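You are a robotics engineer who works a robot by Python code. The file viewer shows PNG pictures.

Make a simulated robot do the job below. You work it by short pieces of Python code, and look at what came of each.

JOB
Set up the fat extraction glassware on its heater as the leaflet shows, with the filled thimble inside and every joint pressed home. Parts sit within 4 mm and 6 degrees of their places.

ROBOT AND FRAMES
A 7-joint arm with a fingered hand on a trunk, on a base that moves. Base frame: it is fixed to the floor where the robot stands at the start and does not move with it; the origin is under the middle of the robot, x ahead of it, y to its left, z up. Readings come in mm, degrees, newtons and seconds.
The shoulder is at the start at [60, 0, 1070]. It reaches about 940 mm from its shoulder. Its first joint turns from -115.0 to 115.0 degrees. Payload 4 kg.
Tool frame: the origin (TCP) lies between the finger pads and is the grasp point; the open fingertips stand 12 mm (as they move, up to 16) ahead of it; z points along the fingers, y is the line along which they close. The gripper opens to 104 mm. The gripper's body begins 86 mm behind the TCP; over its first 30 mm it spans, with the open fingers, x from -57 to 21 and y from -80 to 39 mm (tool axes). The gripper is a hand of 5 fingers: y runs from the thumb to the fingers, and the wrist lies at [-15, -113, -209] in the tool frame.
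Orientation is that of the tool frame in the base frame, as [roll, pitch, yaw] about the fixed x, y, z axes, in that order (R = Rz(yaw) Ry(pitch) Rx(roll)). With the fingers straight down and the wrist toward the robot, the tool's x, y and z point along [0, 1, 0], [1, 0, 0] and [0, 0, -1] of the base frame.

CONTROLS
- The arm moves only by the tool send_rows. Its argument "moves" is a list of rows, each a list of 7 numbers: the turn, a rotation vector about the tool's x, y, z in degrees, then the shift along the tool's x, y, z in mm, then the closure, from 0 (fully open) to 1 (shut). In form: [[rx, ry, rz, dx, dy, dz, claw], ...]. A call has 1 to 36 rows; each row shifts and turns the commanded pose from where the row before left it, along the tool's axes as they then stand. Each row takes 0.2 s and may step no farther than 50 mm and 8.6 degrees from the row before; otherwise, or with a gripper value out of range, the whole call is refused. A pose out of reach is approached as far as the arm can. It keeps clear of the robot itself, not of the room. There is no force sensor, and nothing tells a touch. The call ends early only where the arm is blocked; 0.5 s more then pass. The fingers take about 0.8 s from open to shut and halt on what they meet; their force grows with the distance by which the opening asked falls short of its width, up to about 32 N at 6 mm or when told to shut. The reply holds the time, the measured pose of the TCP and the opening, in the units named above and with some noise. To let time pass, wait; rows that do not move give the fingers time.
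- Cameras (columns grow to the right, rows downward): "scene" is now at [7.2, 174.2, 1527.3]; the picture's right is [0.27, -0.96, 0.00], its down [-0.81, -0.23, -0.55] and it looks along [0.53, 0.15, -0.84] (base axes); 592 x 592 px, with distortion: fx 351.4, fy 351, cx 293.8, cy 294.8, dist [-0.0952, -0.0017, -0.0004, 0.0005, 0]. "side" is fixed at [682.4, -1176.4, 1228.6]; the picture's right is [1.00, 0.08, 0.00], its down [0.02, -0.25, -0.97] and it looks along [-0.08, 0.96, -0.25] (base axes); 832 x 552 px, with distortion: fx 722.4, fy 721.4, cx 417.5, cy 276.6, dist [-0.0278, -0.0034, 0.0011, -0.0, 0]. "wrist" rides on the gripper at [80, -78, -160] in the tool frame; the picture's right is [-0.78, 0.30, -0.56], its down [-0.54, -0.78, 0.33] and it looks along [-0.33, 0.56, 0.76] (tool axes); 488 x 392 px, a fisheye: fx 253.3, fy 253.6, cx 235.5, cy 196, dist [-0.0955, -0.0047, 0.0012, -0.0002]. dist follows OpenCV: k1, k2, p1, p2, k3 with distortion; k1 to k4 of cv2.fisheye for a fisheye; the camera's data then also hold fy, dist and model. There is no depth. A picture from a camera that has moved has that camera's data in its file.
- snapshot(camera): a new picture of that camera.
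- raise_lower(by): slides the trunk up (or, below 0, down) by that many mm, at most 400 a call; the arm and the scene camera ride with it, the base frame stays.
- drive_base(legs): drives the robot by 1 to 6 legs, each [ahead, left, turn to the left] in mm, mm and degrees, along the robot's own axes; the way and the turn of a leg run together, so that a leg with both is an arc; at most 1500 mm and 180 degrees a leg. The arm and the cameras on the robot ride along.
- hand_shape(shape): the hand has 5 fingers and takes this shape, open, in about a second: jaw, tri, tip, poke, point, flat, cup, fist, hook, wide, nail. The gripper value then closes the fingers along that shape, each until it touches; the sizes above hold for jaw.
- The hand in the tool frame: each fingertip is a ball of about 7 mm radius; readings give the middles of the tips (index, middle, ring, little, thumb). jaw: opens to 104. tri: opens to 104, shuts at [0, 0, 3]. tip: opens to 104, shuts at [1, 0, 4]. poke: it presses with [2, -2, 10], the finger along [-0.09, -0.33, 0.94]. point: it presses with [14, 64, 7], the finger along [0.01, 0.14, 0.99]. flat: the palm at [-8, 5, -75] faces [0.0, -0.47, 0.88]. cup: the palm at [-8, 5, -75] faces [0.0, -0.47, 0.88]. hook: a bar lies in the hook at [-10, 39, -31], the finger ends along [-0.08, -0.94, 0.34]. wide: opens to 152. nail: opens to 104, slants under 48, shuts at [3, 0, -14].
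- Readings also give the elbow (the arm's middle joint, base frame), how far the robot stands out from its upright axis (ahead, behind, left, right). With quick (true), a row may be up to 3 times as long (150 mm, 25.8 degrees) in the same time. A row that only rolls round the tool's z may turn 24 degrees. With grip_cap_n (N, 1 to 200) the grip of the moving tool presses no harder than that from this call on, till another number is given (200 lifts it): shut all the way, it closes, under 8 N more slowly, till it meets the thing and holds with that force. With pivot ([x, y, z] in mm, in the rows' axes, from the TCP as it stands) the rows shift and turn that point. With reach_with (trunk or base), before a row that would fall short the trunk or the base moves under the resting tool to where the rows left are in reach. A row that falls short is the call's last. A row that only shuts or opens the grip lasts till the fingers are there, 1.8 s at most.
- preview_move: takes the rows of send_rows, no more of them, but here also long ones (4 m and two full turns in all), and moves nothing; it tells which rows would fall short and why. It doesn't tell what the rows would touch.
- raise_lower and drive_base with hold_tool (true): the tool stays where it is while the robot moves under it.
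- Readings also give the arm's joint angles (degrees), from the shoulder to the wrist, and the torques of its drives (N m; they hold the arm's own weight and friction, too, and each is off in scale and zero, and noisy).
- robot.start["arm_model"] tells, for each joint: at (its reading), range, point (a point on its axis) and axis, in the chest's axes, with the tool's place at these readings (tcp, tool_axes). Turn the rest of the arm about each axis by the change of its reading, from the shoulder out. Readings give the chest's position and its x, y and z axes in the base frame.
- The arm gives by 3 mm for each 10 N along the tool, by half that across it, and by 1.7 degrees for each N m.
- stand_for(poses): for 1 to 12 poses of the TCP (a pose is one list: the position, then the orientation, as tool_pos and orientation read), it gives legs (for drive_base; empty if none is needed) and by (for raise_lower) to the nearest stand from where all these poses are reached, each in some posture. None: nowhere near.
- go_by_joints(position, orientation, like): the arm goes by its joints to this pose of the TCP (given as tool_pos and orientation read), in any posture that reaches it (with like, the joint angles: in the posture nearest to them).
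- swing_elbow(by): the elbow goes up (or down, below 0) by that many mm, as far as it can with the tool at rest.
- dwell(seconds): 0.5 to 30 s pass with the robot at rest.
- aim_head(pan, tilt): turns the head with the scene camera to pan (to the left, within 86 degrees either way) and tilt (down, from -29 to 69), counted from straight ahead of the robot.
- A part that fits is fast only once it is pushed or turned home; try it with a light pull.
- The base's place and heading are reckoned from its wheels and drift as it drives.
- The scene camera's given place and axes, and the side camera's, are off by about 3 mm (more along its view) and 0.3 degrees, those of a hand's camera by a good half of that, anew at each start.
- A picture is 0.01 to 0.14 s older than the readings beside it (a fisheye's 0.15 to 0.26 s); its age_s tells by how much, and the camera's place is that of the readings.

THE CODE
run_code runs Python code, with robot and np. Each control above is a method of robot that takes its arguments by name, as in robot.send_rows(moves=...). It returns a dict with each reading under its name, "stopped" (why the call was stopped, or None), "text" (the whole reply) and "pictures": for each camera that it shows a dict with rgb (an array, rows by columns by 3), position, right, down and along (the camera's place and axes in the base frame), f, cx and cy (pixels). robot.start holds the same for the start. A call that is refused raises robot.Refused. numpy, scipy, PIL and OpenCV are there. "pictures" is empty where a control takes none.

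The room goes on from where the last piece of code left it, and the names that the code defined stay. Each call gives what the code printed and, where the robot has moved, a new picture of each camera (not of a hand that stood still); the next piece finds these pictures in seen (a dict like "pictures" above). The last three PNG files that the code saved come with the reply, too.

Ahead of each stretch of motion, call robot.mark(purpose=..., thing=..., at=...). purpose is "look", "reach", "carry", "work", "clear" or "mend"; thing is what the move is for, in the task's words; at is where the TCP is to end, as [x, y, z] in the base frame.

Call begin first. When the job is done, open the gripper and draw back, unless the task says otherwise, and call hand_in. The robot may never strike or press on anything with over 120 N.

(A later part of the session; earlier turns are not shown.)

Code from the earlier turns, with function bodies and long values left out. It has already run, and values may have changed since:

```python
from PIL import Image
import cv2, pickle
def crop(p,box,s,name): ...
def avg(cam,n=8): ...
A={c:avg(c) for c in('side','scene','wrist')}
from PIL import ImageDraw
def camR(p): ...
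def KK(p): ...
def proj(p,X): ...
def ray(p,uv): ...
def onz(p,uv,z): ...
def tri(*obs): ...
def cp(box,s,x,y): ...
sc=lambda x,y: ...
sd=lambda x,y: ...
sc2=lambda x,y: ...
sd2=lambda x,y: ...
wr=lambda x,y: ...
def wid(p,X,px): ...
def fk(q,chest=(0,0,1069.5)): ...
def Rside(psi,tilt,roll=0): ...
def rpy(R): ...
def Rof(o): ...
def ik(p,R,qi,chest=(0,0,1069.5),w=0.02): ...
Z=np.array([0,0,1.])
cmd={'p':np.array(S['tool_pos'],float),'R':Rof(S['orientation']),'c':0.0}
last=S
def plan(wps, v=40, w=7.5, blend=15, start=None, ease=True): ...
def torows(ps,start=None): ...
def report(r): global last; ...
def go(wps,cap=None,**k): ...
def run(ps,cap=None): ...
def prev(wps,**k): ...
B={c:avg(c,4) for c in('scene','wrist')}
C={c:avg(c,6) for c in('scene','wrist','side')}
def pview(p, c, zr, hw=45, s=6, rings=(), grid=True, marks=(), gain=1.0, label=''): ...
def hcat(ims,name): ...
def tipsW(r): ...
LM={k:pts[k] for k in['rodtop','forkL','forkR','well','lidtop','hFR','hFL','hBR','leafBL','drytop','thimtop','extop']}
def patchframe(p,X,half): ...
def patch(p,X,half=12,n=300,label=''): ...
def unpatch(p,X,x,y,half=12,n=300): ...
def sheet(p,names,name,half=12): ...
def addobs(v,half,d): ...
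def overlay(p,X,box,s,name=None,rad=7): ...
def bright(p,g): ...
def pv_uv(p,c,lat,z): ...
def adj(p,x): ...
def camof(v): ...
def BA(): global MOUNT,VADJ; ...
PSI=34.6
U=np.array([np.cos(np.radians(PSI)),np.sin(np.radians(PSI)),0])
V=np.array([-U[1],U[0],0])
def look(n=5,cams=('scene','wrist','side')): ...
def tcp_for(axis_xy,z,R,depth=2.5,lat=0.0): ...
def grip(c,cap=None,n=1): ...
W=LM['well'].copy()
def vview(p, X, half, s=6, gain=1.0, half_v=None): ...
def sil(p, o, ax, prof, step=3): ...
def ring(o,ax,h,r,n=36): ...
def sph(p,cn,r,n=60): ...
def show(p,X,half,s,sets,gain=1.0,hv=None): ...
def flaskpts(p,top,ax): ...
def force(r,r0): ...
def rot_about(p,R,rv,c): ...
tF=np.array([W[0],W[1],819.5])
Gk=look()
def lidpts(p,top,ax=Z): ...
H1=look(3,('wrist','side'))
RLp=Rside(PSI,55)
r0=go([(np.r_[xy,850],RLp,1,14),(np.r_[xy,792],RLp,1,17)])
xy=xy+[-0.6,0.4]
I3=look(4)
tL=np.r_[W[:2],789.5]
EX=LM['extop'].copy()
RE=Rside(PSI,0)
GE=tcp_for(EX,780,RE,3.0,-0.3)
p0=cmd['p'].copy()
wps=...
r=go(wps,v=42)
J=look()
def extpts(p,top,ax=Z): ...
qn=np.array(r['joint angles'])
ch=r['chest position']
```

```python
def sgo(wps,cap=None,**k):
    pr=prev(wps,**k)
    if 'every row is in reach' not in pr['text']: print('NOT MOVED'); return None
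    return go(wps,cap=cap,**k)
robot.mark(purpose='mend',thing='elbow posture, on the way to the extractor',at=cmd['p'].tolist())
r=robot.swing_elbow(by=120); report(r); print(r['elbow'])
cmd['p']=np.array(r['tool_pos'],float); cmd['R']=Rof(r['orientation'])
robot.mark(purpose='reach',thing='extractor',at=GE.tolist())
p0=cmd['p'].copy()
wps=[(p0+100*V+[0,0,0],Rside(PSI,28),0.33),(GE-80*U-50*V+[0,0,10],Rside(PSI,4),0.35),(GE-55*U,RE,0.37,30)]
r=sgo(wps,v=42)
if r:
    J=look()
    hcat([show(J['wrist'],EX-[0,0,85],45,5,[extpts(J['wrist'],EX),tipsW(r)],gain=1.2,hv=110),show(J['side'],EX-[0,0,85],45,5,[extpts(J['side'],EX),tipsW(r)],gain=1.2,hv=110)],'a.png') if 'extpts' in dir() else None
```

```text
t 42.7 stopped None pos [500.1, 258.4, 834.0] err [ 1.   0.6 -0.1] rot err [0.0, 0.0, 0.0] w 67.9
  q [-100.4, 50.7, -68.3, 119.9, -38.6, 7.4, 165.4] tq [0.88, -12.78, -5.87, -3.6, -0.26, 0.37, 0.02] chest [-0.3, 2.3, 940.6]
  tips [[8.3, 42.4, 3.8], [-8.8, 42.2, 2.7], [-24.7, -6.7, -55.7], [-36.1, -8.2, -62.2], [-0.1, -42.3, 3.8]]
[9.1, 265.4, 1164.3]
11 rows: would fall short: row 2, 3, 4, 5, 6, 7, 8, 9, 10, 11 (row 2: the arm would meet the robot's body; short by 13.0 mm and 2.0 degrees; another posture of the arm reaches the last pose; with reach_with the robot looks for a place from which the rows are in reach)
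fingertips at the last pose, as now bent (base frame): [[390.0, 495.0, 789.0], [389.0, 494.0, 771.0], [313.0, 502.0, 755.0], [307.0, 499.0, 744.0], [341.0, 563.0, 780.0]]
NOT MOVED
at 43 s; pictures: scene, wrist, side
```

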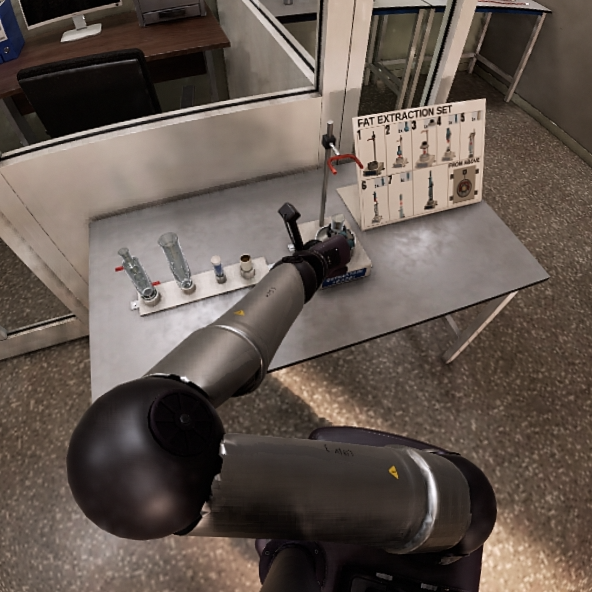

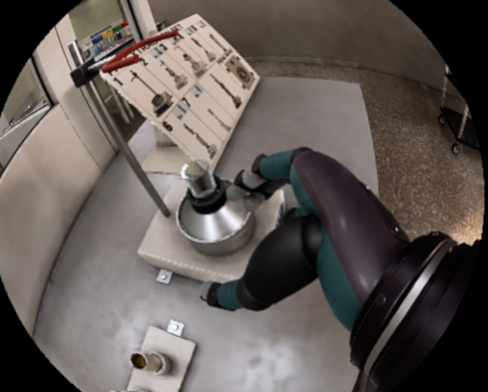

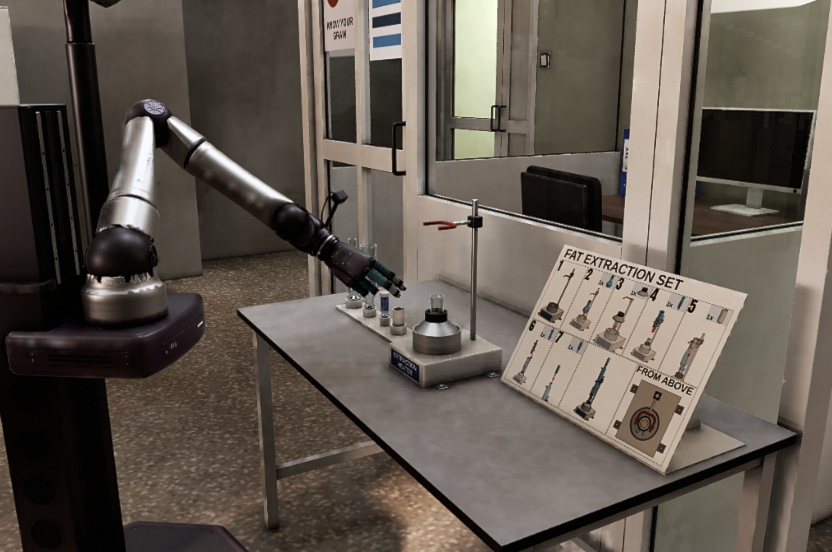

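```python
CO=np.array([355.5,640.0,853.0]); DR=LM['drytop'].copy(); TH=LM['thimtop'].copy()
HS=np.array([[8,42,4,9],[-8,42,4,9],[0,-42,3,9],[8,45,-30,12],[-8,45,-30,12],[0,-45,-30,14],[5,30,-70,16],[-20,30,-70,16],[-42,20,-60,14],[-25,0,-55,12],[-10,-35,-70,22],[-15,0,-100,35],[-15,-45,-125,38],[-15,-75,-160,42],[80,-78,-160,28],[45,-80,-165,18],[-15,-113,-209,50]],float)
def obstacles():
    return [(EX[:2],35,660,853),(CO[:2],38,660,853),(DR[:2],14,660,753),(TH[:2],20,660,731),(W[:2],16,660,820),(W[:2],50,660,790),(W[:2]+20*U[:2],120,660,711),(LM['rodtop'][:2],15,660,1011),(W[:2]+15*U[:2],42,962,972)]
def clear(T,obs=None,P=None):
    Cc=T[:3,3]+HS[:,:3]@T[:3,:3].T; rr=HS[:,3]
    if P is not None: Cc=np.vstack([Cc,P[3]+(P[5]-P[3])*np.linspace(0,1,6)[:,None]]); rr=np.r_[rr,[50]*6]
    best=(1e9,None)
    for i,(c_,r_,z0,z1) in enumerate(obs or obstacles()):
        d=np.hypot(np.maximum(np.linalg.norm(Cc[:,:2]-c_,axis=1)-r_,0),np.maximum(np.maximum(z0-Cc[:,2],Cc[:,2]-z1),0))-rr
        if d.min()<best[0]: best=(round(d.min(),1),i,int(d.argmin()))
    return best
qn=np.array(r['joint angles'] if r else last['joint angles']); ch=last['chest position']
res=[]
for u in(500,540):
 for v in(20,100,170):
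  for z in(830,880):
   for tl in(5,25):
    tgt=u*U+v*V+z*Z; qg,e=ik(tgt,Rside(PSI,tl),np.array([-62,50,5,110,60,-75,65.]),ch)
    cl=[];zz=[];dv=[]
    for s_ in np.linspace(0.1,1,10):
        T,P,_=fk(qn+(qg-qn)*s_,ch); cl.append(clear(T,P=P)[0]); zz.append(T[2,3]); dv.append(np.linalg.norm(T[:3,3]-(cmd['p']+(tgt-cmd['p'])*s_)))
    print(u,v,z,tl,qg,'clear',min(cl),'zmin',round(min(zz)),'dev',round(max(dv)))
```

```text
500 20 830 5 [-64.   46.8   5.6 127.1  70.5 -87.8  79.7] clear 33.1 zmin 747 dev 148
500 20 830 25 [-59.6  33.1   9.1 128.1  78.7 -70.3  53.2] clear 33.8 zmin 753 dev 134
500 20 880 5 [-63.6  36.6   6.2 129.5  71.8 -85.   72.4] clear 39.2 zmin 760 dev 150
500 20 880 25 [-59.4  23.5   9.4 128.4  83.4 -68.   43.7] clear 38.6 zmin 769 dev 137
500 100 830 5 [-70.7  49.1  10.7 117.9  79.6 -91.6  72.2] clear 27.0 zmin 752 dev 166
500 100 830 25 [-64.8  37.6  16.2 118.8  88.  -78.1  48. ] clear 34.8 zmin 756 dev 154
500 100 880 5 [-70.1  40.1  11.6 120.1  80.9 -90.3  65.7] clear 34.1 zmin 765 dev 168
500 100 880 25 [-64.1  29.3  17.  119.1  91.7 -77.3  40. ] clear 39.3 zmin 770 dev 157
500 170 830 5 [-75.5  52.4  14.2 107.9  84.5 -95.6  65.6] clear 3.8 zmin 758 dev 185
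500 170 830 25 [-69.1  42.8  20.7 108.7  92.7 -84.8  43.7] clear 11.8 zmin 759 dev 174
500 170 880 5 [-74.9  44.5  15.1 109.9  85.6 -95.1  59.9] clear 3.1 zmin 770 dev 187
500 170 880 25 [-68.3  35.5  21.7 109.   95.5 -85.   36.9] clear 7.6 zmin 770 dev 178
540 20 830 5 [-61.5  47.8   4.1 121.2  67.5 -84.5  75.5] clear 22.9 zmin 751 dev 146
540 20 830 25 [-57.4  35.4   7.7 121.8  77.  -67.7  49.3] clear 32.7 zmin 756 dev 131
540 20 880 5 [-61.3  38.4   4.5 123.5  68.8 -81.8  68.9] clear 36.3 zmin 763 dev 147
540 20 880 25 [-57.   26.8   8.1 122.1  81.4 -65.7  40.6] clear 35.5 zmin 771 dev 133
540 100 830 5 [-68.1  50.3   9.1 112.5  76.2 -88.6  68.3] clear 13.0 zmin 755 dev 164
540 100 830 25 [-62.4  39.8  14.5 113.1  85.6 -75.6  44. ] clear 24.4 zmin 758 dev 151
540 100 880 5 [-67.6  42.    9.8 114.6  77.6 -87.1  62.2] clear 24.1 zmin 767 dev 165
540 100 880 25 [-61.7  32.2  15.4 113.4  89.1 -75.   36.6] clear 33.1 zmin 772 dev 154
540 170 830 5 [-72.9  53.8  12.6 102.8  81.1 -92.7  61.8] clear -9.0 zmin 760 dev 183
540 170 830 25 [-66.8  44.9  19.1 103.4  90.2 -82.4  39.6] clear 0.9 zmin 761 dev 172
540 170 880 5 [-72.4  46.3  13.3 104.8  82.3 -92.   56.4] clear -9.0 zmin 772 dev 184
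540 170 880 25 [-66.   38.1  20.2 103.6  92.8 -82.6  33.3] clear -1.6 zmin 772 dev 175
at 43 s; pictures: none, as the robot has not moved
```

```python
for u in(460,500):
 for v in(-30,40):
  for z in(880,930):
   for tl,seed in((25,[-62,50,5,110,60,-75,65.]),(25,[-80,40,-25,115,70,-55,75.]),(10,[-80,40,-25,115,60,-65,85.])):
    tgt=u*U+v*V+z*Z; qg,e=ik(tgt,Rside(PSI,tl),np.array(seed),ch,w=0.05)
    cl=[];zz=[];dv=[]
    for s_ in np.linspace(0.1,1,10):
        T,P,_=fk(qn+(qg-qn)*s_,ch); cl.append(clear(T,P=P)[0]); zz.append(T[2,3]); dv.append(np.linalg.norm(T[:3,3]-(cmd['p']+(tgt-cmd['p'])*s_)))
    print(u,v,z,tl,qg,'elbow',P[3],'clear',min(cl),'zmin',round(min(zz)),'dev',round(max(dv)))
```

```text
460 -30 880 25 [-58.2  17.3   5.4 139.1  77.8 -64.8  49.2] elbow [ 114.6   88.6 1275. ] clear 36.6 zmin 767 dev 129
460 -30 880 25 [-85.5  18.7 -23.9 139.1  80.1 -56.5  51.1] elbow [  68.5  112.  1272.4] clear 37.5 zmin 796 dev 113
460 -30 880 10 [-85.9  31.5 -22.4 140.5  72.  -68.   78.1] elbow [  72.7  182.6 1239.5] clear 37.0 zmin 784 dev 123
460 -30 930 25 [-59.    6.5   4.4 137.7  84.3 -62.   36. ] elbow [  80.3   34.3 1288.5] clear 37.2 zmin 782 dev 131
460 -30 930 25 [-84.7   7.  -22.4 137.7  85.3 -59.   36.3] elbow [  63.7   42.7 1288.1] clear 40.4 zmin 807 dev 124
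460 -30 930 10 [-86.6  18.2 -23.4 141.1  73.6 -67.9  64.8] elbow [  66.3  109.7 1273.2] clear 39.5 zmin 798 dev 128
460 40 880 25 [-63.3  21.8  13.5 132.   89.1 -72.9  45.7] elbow [ 118.1  116.2 1265.9] clear 44.8 zmin 768 dev 148
460 40 880 25 [-90.   22.  -15.7 132.   93.6 -63.   45.4] elbow [  59.8  131.2 1265.5] clear 44.7 zmin 795 dev 134
460 40 880 10 [-91.1  32.5 -14.8 133.3  85.6 -72.5  69.4] elbow [  56.2  188.3 1236.2] clear 45.1 zmin 787 dev 142
460 40 930 25 [-63.8  12.2  12.8 130.8  94.  -71.5  34.7] elbow [  92.7   66.9 1282.8] clear 45.8 zmin 780 dev 151
460 40 930 25 [-90.1  12.4 -15.5 130.8  96.7 -65.9  34.1] elbow [  59.7   75.4 1282.6] clear 47.8 zmin 806 dev 145
460 40 930 10 [-91.8  21.7 -15.6 133.7  86.7 -73.4  58.8] elbow [  55.9  129.5 1266.1] clear 47.5 zmin 798 dev 148
500 -30 880 25 [-55.8  20.8   3.8 132.8  75.5 -62.3  46.6] elbow [ 129.7  103.2 1268. ] clear 32.8 zmin 769 dev 125
500 -30 880 25 [-82.9  22.8 -25.9 132.8  78.5 -52.4  49.3] elbow [  76.6  135.  1263.5] clear 34.4 zmin 799 dev 105
500 -30 880 10 [-82.9  33.8 -24.3 134.4  69.3 -64.4  75.6] elbow [  83.9  193.4 1231.9] clear 33.8 zmin 788 dev 116
500 -30 930 25 [-56.2  11.4   3.3 131.6  81.7 -59.7  34.8] elbow [  98.3   57.8 1283.8] clear 33.5 zmin 783 dev 127
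500 -30 930 25 [-82.6  12.5 -25.1 131.6  83.7 -54.2  35.7] elbow [  69.6   75.2 1282.5] clear 37.3 zmin 809 dev 115
500 -30 930 10 [-84.   22.3 -25.7 134.9  71.  -63.6  63.9] elbow [  73.7  132.3 1264.7] clear 36.3 zmin 801 dev 120
500 40 880 25 [-60.6  24.8  11.5 126.3  85.9 -70.4  42.7] elbow [ 131.8  128.1 1258.7] clear 41.0 zmin 769 dev 142
500 40 880 25 [-86.7  25.4 -17.8 126.3  91.3 -59.4  43. ] elbow [  68.4  150.1 1257.1] clear 41.1 zmin 797 dev 126
500 40 880 10 [-87.8  34.8 -17.2 127.8  82.3 -69.1  66.9] elbow [  67.6  199.9 1228.4] clear 41.3 zmin 790 dev 134
500 40 930 25 [-60.7  16.3  11.3 125.2  90.7 -69.   32.6] elbow [ 107.8   85.7 1276.8] clear 42.0 zmin 781 dev 145
500 40 930 25 [-86.9  16.7 -17.7 125.2  94.6 -61.6  32.3] elbow [  65.3  100.6 1276.1] clear 44.0 zmin 807 dev 135
500 40 930 10 [-88.6  25.  -18.1 128.2  83.5 -69.3  57.1] elbow [  63.6  148.2 1258.1] clear 43.7 zmin 800 dev 139
at 43 s; pictures: none, as the robot has not moved
```

```python
tgt=490*U+40*V+900*Z; Rt=Rside(PSI,22); qg,e=ik(tgt,Rt,np.array([-80,25,-10,127,88,-65,46.]),ch,w=0.05); print(qg)
robot.mark(purpose='mend',thing='arm posture, on the way to the extractor',at=tgt.tolist())
try:
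    r=robot.go_by_joints(position=tgt.tolist(),orientation=rpy(Rt).tolist(),like=qg.tolist()); cmd.update(p=tgt.copy(),R=Rt.copy()); report(r); print(r['elbow'])
    wps=[(GE-90*U-40*V+[0,0,15],Rside(PSI,4),0.35),(GE-55*U,RE,0.37,30)]
    prev(wps)
except robot.Refused as ex: print('refused',ex)
```

```text
[-80.8  21.7  -9.3 128.2  89.3 -65.4  44.5]
t 46.4 stopped None pos [381.6, 311.5, 900.7] err [1.  0.3 0.7] rot err [-0.12, -0.09, 0.13] w 67.9
  q [-79.1, 21.2, -7.4, 128.4, 88.9, -65.9, 44.2] tq [0.03, -10.87, -0.7, -3.86, -0.54, -1.13, -0.06] chest [0.6, 2.3, 940.8]
  tips [[8.3, 42.4, 3.8], [-8.8, 42.2, 2.7], [-24.7, -6.7, -55.7], [-36.1, -8.2, -62.2], [-0.1, -42.3, 3.8]]
[83.7, 124.3, 1266.8]
9 rows: every row is in reach
fingertips at the last pose, as now bent (base frame): [[390.0, 495.0, 789.0], [389.0, 495.0, 771.0], [313.0, 502.0, 755.0], [306.0, 500.0, 744.0], [341.0, 564.0, 780.0]]
at 46 s; pictures: scene, wrist, side
```

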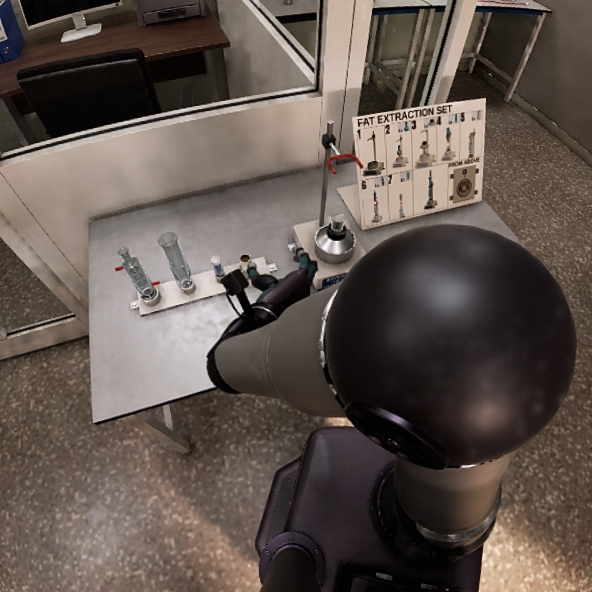

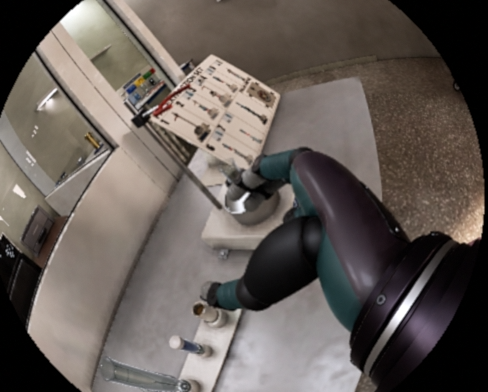

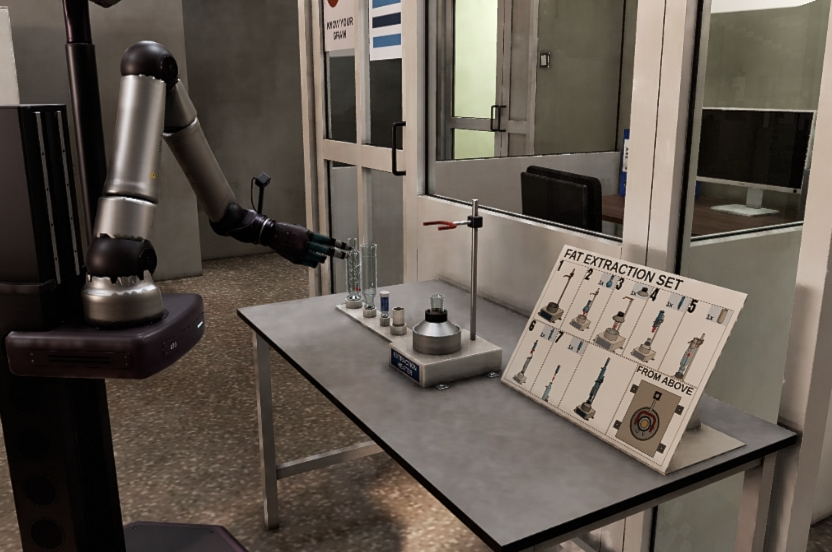

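```python
robot.mark(purpose='reach',thing='extractor',at=GE.tolist())
r=sgo(wps,v=42)
J=look()
def extpts(p,top,ax=Z): return np.vstack([ring(top,ax,0,20.5),sil(p,top,ax,[(-130,19),(-5,19)],5)])
hcat([show(J['wrist'],EX-[0,0,75],45,5,[extpts(J['wrist'],EX),tipsW(r)],gain=1.2,hv=110),show(J['side'],EX-[0,0,85],45,5,[extpts(J['side'],EX),tipsW(r)],gain=1.2,hv=110),show(J['side'],tF-[0,0,40],55,4,[np.vstack([flaskpts(J['side'],tF,Z)]),lidpts(J['side'],tL)],hv=70),show(J['scene'],tF-[0,0,40],55,4,[np.vstack([flaskpts(J['scene'],tF,Z)]),lidpts(J['scene'],tL)],hv=70)],'a.png')
```

```text
9 rows: every row is in reach
fingertips at the last pose, as now bent (base frame): [[390.0, 496.0, 789.0], [389.0, 495.0, 771.0], [313.0, 502.0, 755.0], [306.0, 500.0, 744.0], [341.0, 564.0, 780.0]]
t 48.6 stopped None pos [362.7, 527.5, 780.3] err [ 0.2 -0.2  0.3] rot err [-0.0, 0.1, 0.1] w 65.1
  q [-86.5, 68.6, -5.7, 80.9, 89.9, -83.7, 59.7] tq [0.95, -21.02, -2.57, -4.17, -0.74, -1.01, -0.06] chest [-0.2, 2.6, 938.5]
  tips [[8.6, 39.9, 3.4], [-9.5, 39.9, 2.6], [-24.7, -6.7, -55.7], [-36.1, -8.2, -62.2], [0.1, -40.9, 3.2]]
at 49 s; pictures: scene, wrist, side, a.png
```

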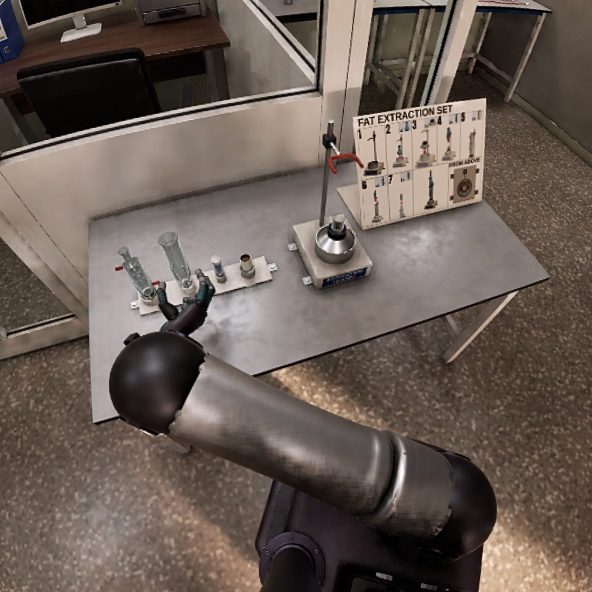

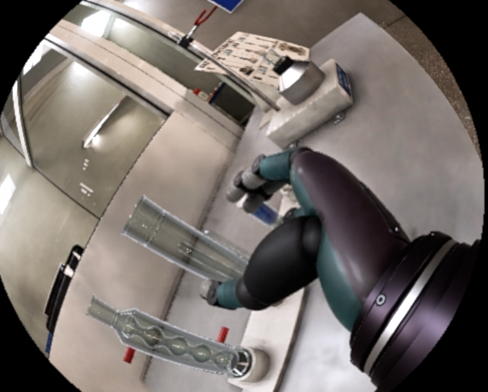

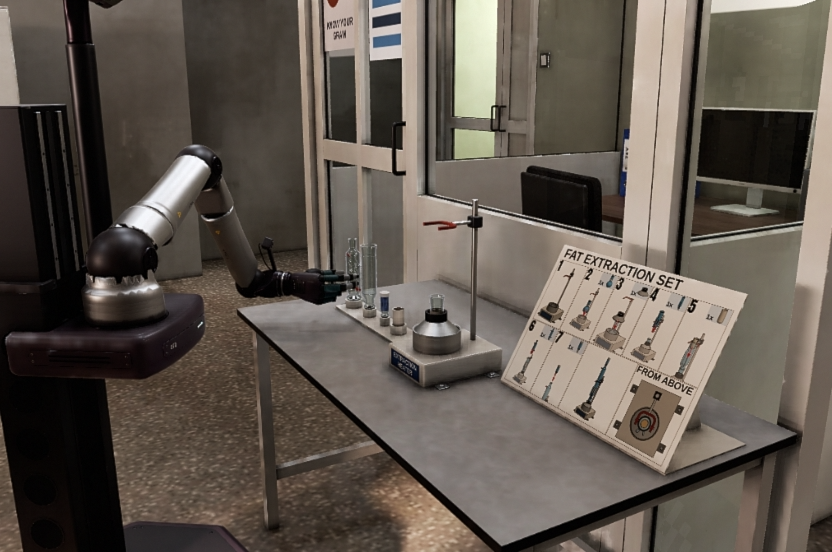

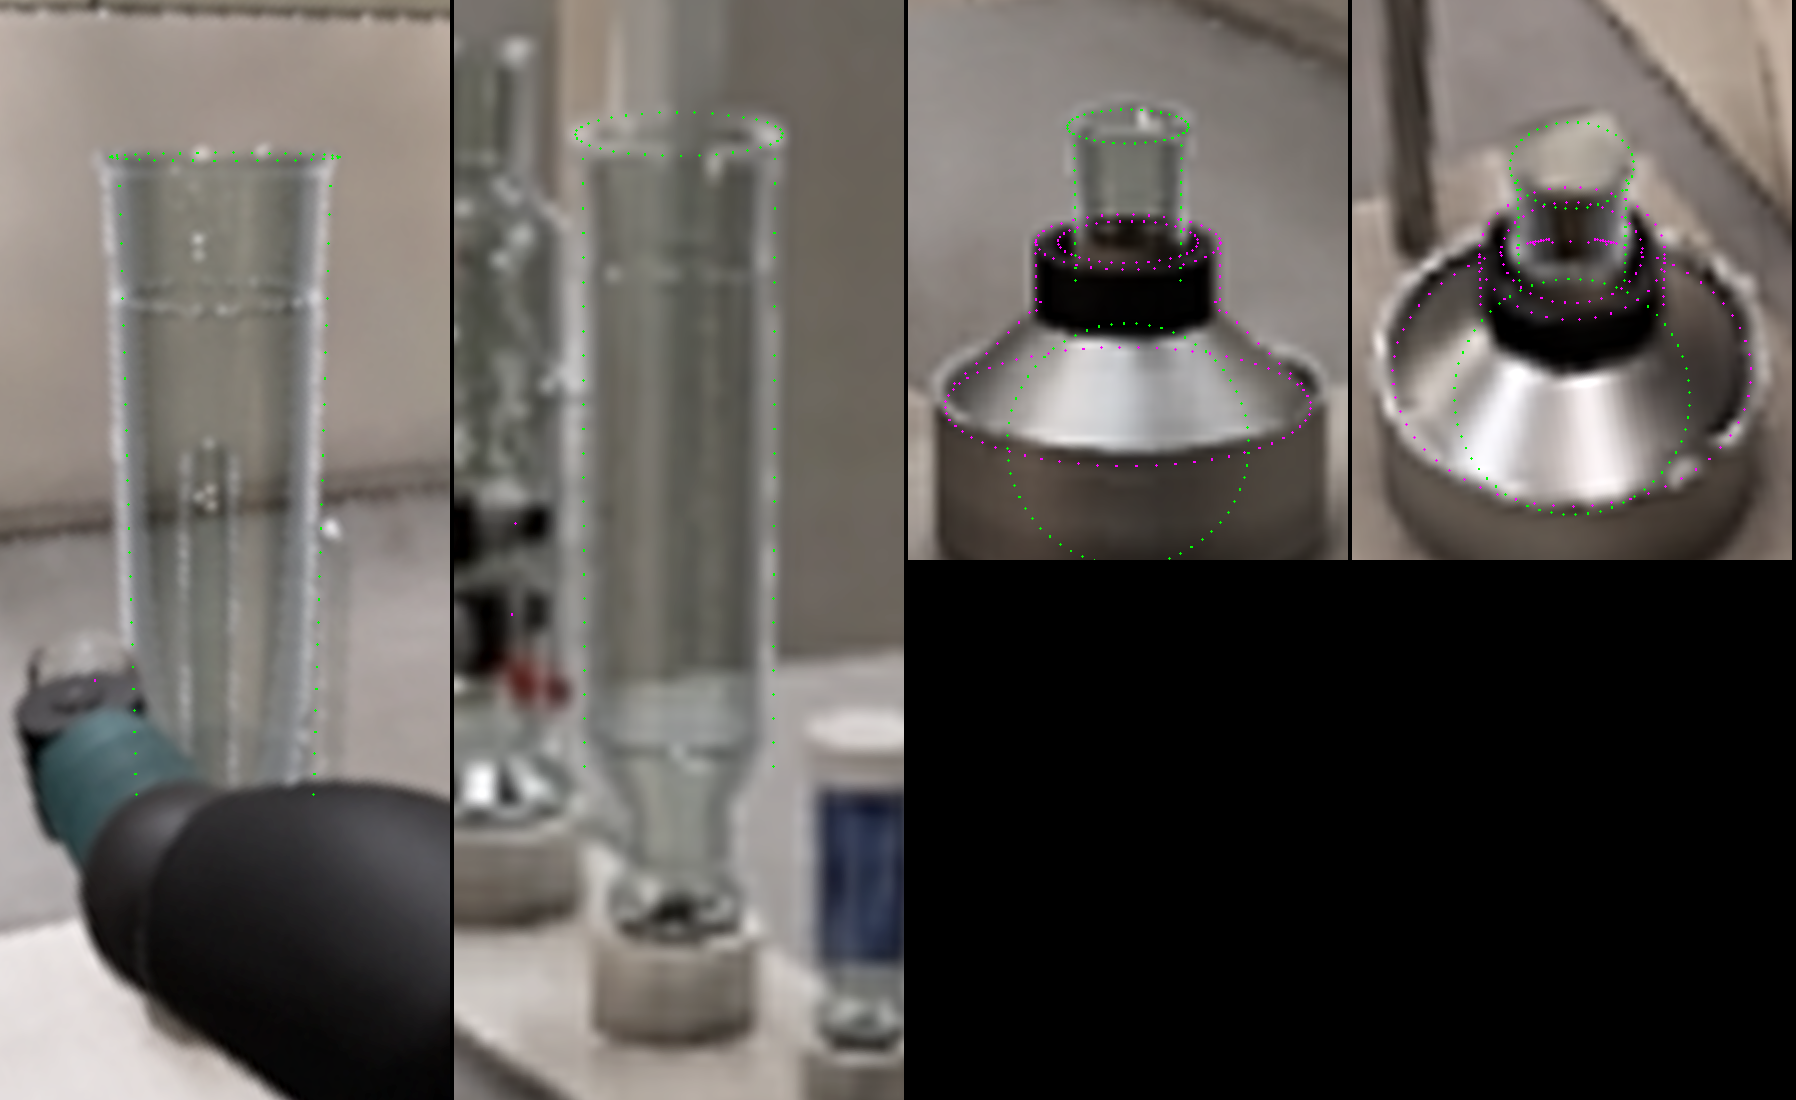

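```python
EX[:2]=[409.8,562.2]
def tubes(c,z0,a1,a2,r1=28,r2=26,ax=Z):
    out=[]
    for a,rr,zt in((a1,r1,797),(a2,r2,782)):
        d=-U*np.cos(np.radians(a))-V*np.sin(np.radians(a)); out+=[np.r_[c[:2],0]+rr*d+(z+z0)*Z for z in np.arange(720,zt,4)]
    return np.array(out)
EXo=LM['extop']
ims=[show(J['wrist'],EX-[0,0,90],42,5,[tubes(EX,0,-22,22),extpts(J['wrist'],EX)],hv=80)]
for p in(adj(C['wrist'],MOUNT['wrist']+VADJ['wC']),adj(B['wrist'],MOUNT['wrist']+VADJ['wB']),adj(A['side'],MOUNT['side'])):
    ims.append(show(p,EXo-[0,0,90],42,5,[tubes(EXo,0,-22,22),extpts(p,EXo)],hv=80))
hcat(ims,'a.png')
# leaflet top view from three cameras
o=LM['leafBR']; ex_=(LM['leafTR']-LM['leafTL']); ex_/=np.linalg.norm(ex_); ey=LM['leafBR']-LM['leafTR']; ey-=ex_*(ey@ex_); ey/=np.linalg.norm(ey)
g=np.arange(600)/600*100
X=o+(g[None,:,None]-120)*ex_+(g[:,None,None]-115)*ey
ims=[]
for p in(adj(A['side'],MOUNT['side']),Gk['wrist'],H1['wrist']):
    uv=proj(p,X).astype('float32'); im=cv2.remap(p['rgb'],uv[...,0],uv[...,1],cv2.INTER_LANCZOS4); ims.append(Image.fromarray((255*(im/255.)**(1/1.5)).astype('uint8')))
hcat(ims,'b.png')
```

```text
at 49 s; pictures: a.png, b.png
```

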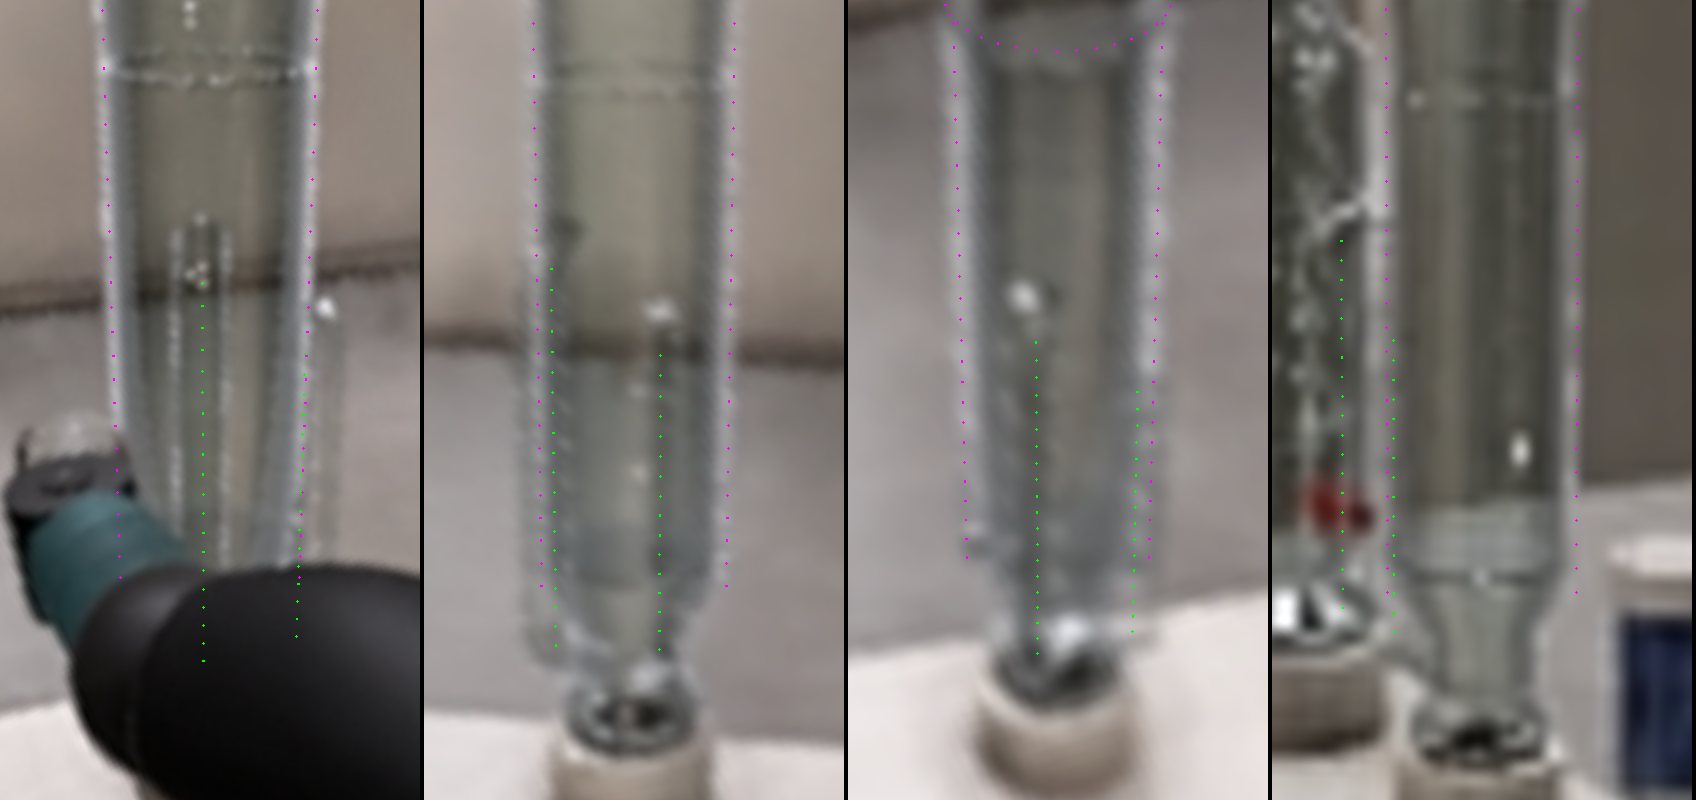

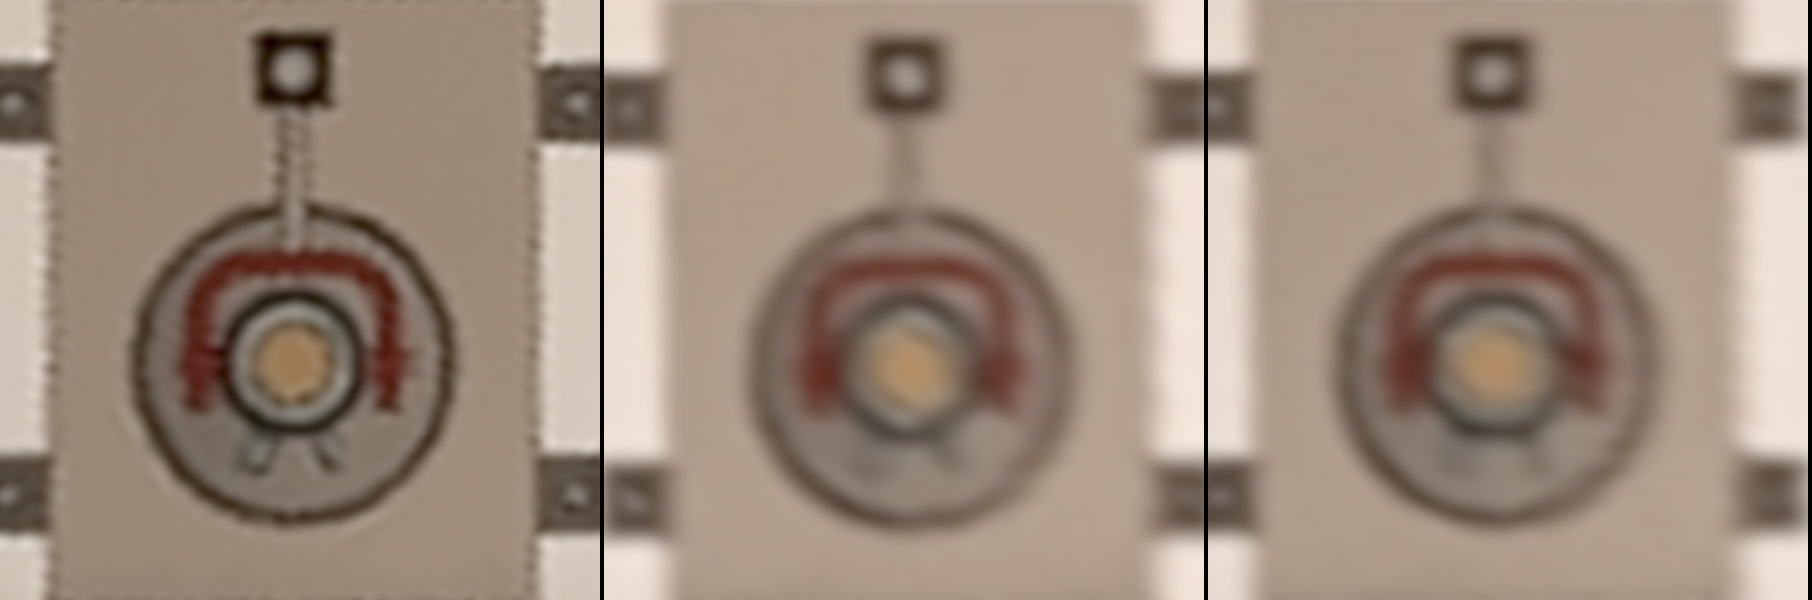

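```python
p=I3['wrist']; rI=None
pw=J['wrist']; Rm=Rof(r['orientation']); pm=np.array(r['tool_pos'])
im=Image.fromarray(I3['wrist']['rgb']).crop((150,150,400,380)).resize((1250,1150),Image.BICUBIC); dr=ImageDraw.Draw(im)
for tl,col in((-8,(0,255,255)),(0,(0,255,0)),(8,(255,255,0)),(16,(255,0,255))):
    for h in range(-160,60,10):
        t=np.radians(tl); xt=np.array([h*np.cos(t),0,3-h*np.sin(t)]); u,v=(proj(pw,pm+Rm@xt)+.5-[150,150])*5
        dr.ellipse([u-2,v-2,u+2,v+2],fill=col)
        if h%20==0: dr.text((u+3,v-12),str(h),fill=col)
im.save('a.png')
```

```text
at 49 s; pictures: a.png
```

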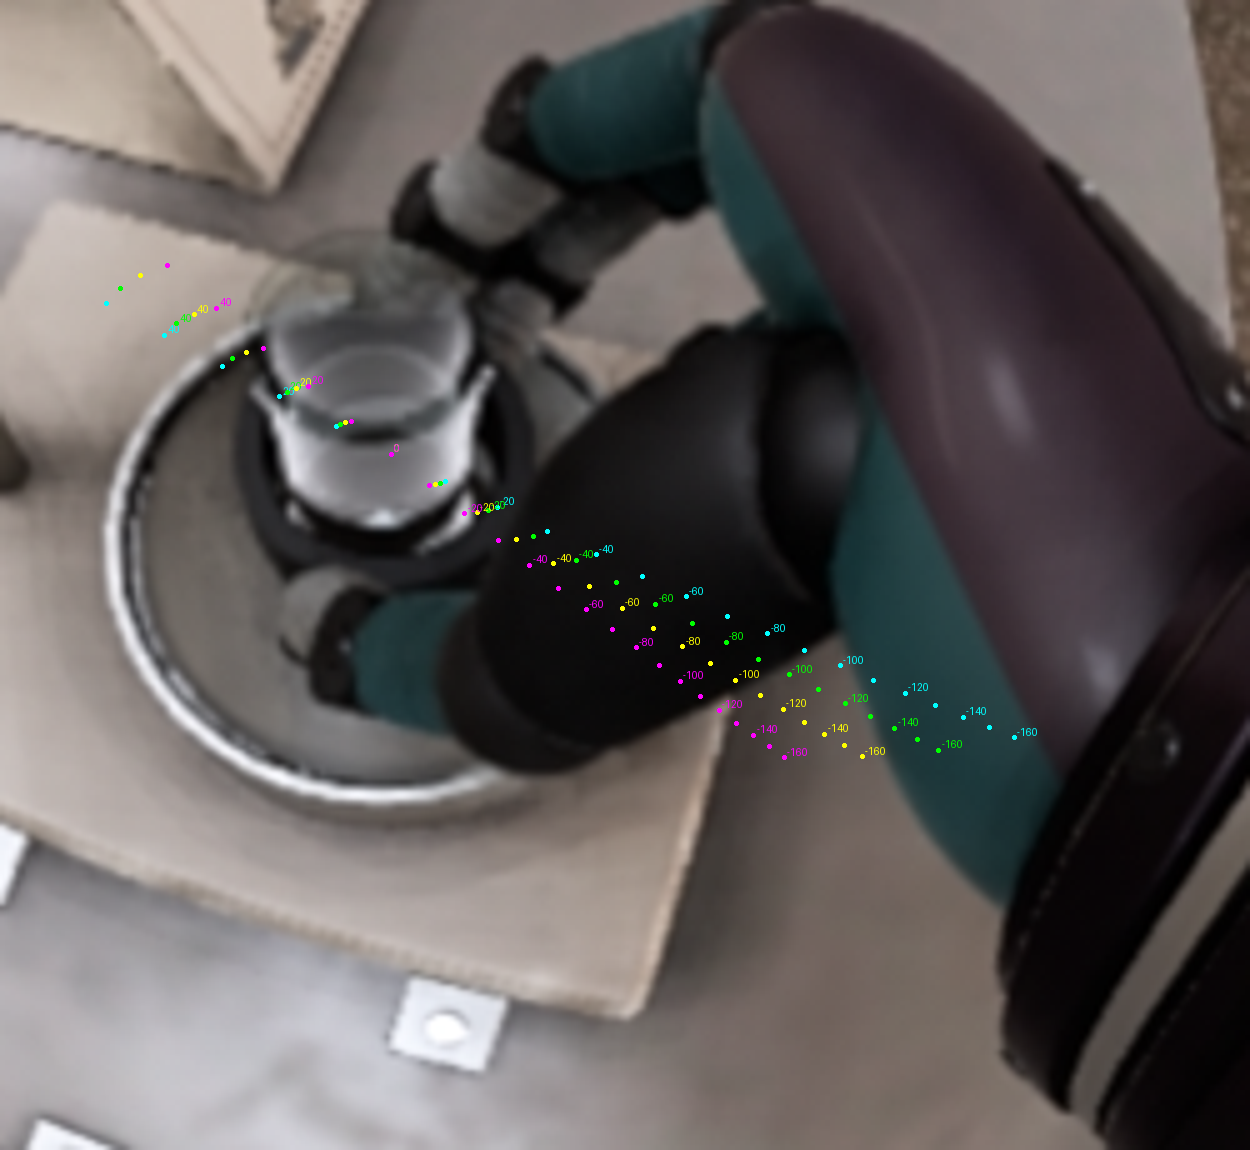

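```python
RE=Rside(PSI,6); GE=tcp_for(EX,774,RE,3.0,-0.3)
robot.mark(purpose='reach',thing='extractor',at=GE.tolist())
r=sgo([(GE-22*U,RE,0.40,25),(GE,RE,0.46,14)])
K0=look(3,('wrist','side'))
hcat([show(K0['wrist'],EX-[0,0,75],50,4.5,[extpts(K0['wrist'],EX),tipsW(r)],gain=1.2,hv=110),show(K0['side'],EX-[0,0,85],50,4.5,[extpts(K0['side'],EX),tipsW(r)],gain=1.3,hv=110)],'a.png')
print((tipsW(r)-np.r_[EX[:2],0])@np.array([U,V,Z]).T)
```

```text
6 rows: every row is in reach
fingertips at the last pose, as now bent (base frame): [[434.0, 530.0, 783.0], [432.0, 529.0, 765.0], [356.0, 534.0, 755.0], [349.0, 531.0, 745.0], [387.0, 596.0, 774.0]]
t 50.2 stopped None pos [407.7, 560.6, 774.2] err [ 0.2  0.3 -0.1] rot err [0.03, 0.02, -0.1] w 55.8
  q [-81.2, 70.0, -4.8, 72.1, 89.5, -77.8, 48.7] tq [0.82, -22.44, -2.26, -5.14, -0.85, -0.91, -0.05] chest [0.0, 2.7, 938.5]
  tips [[9.1, 35.3, 3.8], [-9.4, 34.7, 3.0], [-24.7, -6.7, -55.7], [-36.4, -8.5, -61.9], [-0.3, -35.9, 3.3]]
[[  2.  -35.4 782.8]
 [ -0.7 -34.8 764.5]
 [-60.6   6.7 755.5]
 [-68.    8.5 744.5]
 [  0.7  35.8 773.6]]
at 50 s; pictures: scene, wrist, side, a.png
```

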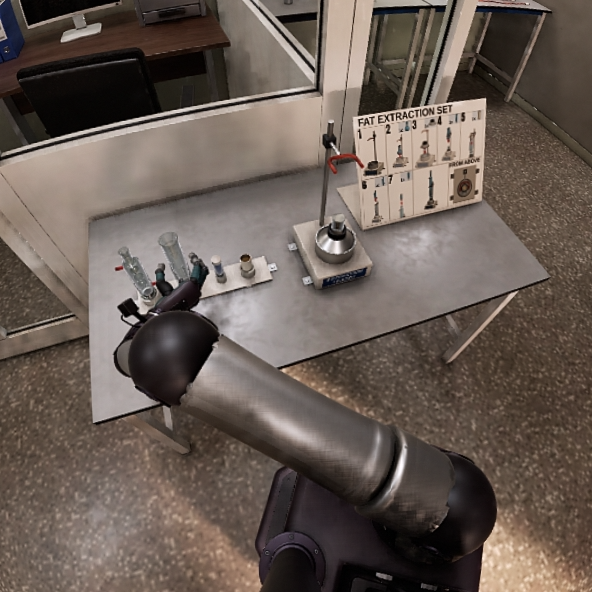

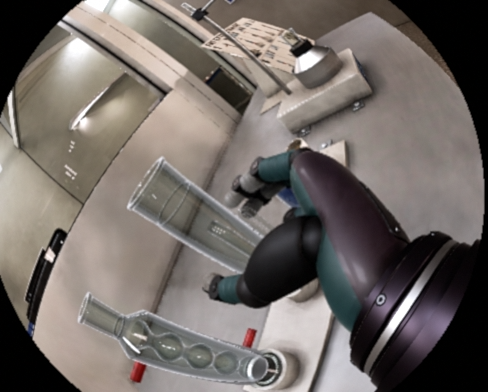

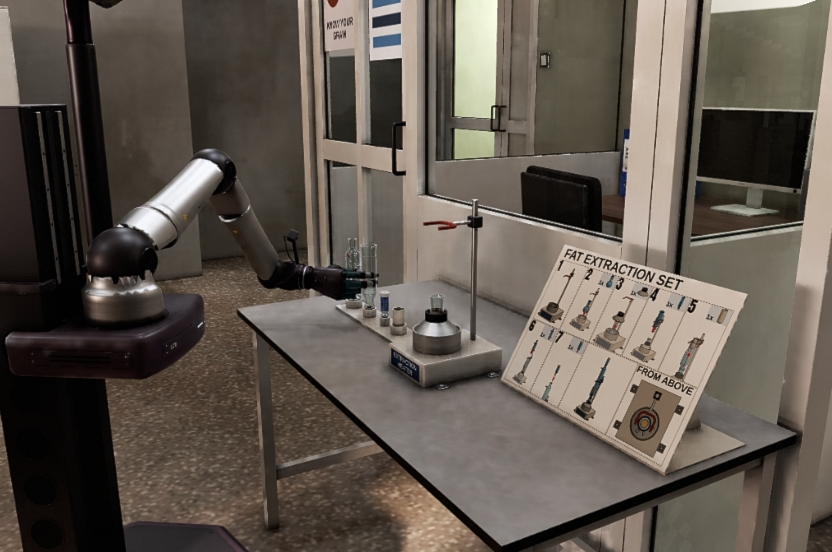

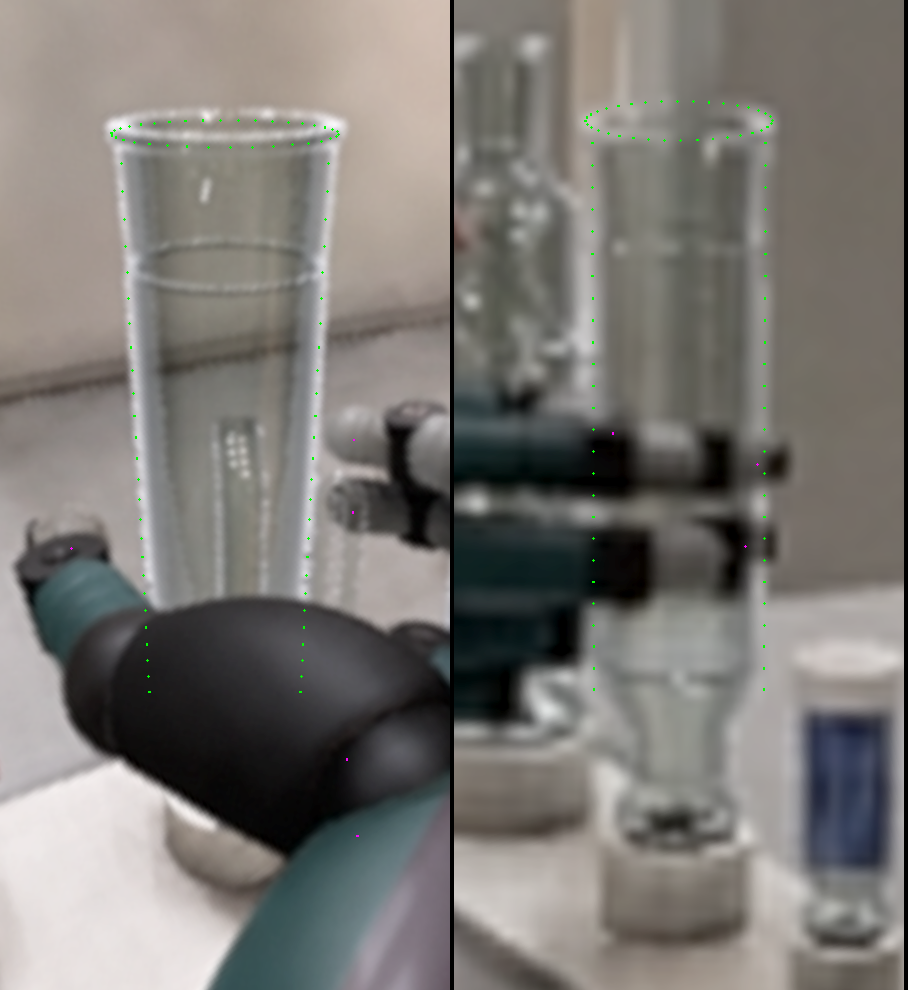

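```python
r=grip(1.0,28)
K1=look(3,('wrist','side')); pE=np.array(r['tool_pos']); rE=r
PE=np.r_[W[:2]+GE[:2]-EX[:2],935]
robot.mark(purpose='carry',thing='extractor',at=(PE-[0,0,30]).tolist())
wps=[(GE+[0,0,32],RE,1,14),(GE+[0,0,110]-45*U-25*V,RE,1),(PE-65*U+150*V,RE,1),(PE-50*U,RE,1,32)]
r=sgo(wps,v=40)
K2=look()
d=np.array(r['tool_pos'])-pE; tE=EX+d
hcat([show(K1['wrist'],EX-[0,0,75],45,4.5,[extpts(K1['wrist'],EX)],gain=1.1,hv=115)]+[show(K2[k],tE-[0,0,75 if k=='wrist' else 95],45,4.5,[extpts(K2[k],tE),np.vstack([ring(tE,Z,-186,9),ring(tE,Z,-161,13)])],gain=1.1,hv=115) for k in('wrist','side','scene')],'a.png')
```

```text
t 51.7 stopped None pos [407.6, 560.7, 774.2] err [ 0.1  0.4 -0.1] rot err [0.11, -0.05, 0.1] w 35.8
  q [-81.2, 70.0, -4.8, 72.1, 89.5, -77.8, 48.7] tq [0.63, -22.42, -2.14, -5.19, -0.79, -1.04, 0.02] chest [0.0, 2.7, 938.5]
  tips [[7.6, 23.8, 3.6], [-8.8, 24.0, 3.2], [-25.2, -6.7, -58.0], [-35.8, -8.4, -63.9], [0.4, -25.5, 3.3]]
17 rows: every row is in reach
fingertips at the last pose, as now bent (base frame): [[573.0, 184.0, 942.0], [571.0, 182.0, 926.0], [502.0, 172.0, 916.0], [496.0, 168.0, 906.0], [544.0, 222.0, 935.0]]
t 56.4 stopped None pos [555.8, 200.1, 936.6] err [-0.1  0.1  1.6] rot err [0.19, 0.01, 0.09] w 31.1
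  q [-55.6, 28.0, -24.4, 127.4, 41.9, -57.4, 77.9] tq [0.15, -13.01, -2.16, -4.62, -0.15, -1.43, -0.02] chest [1.8, 1.8, 940.9]
  tips [[9.8, 22.8, 4.7], [-8.8, 24.0, 3.2], [-25.1, -3.9, -65.7], [-37.0, -4.6, -71.5], [-0.9, -24.8, 3.3]]
at 56 s; pictures: scene, wrist, side, a.png
```

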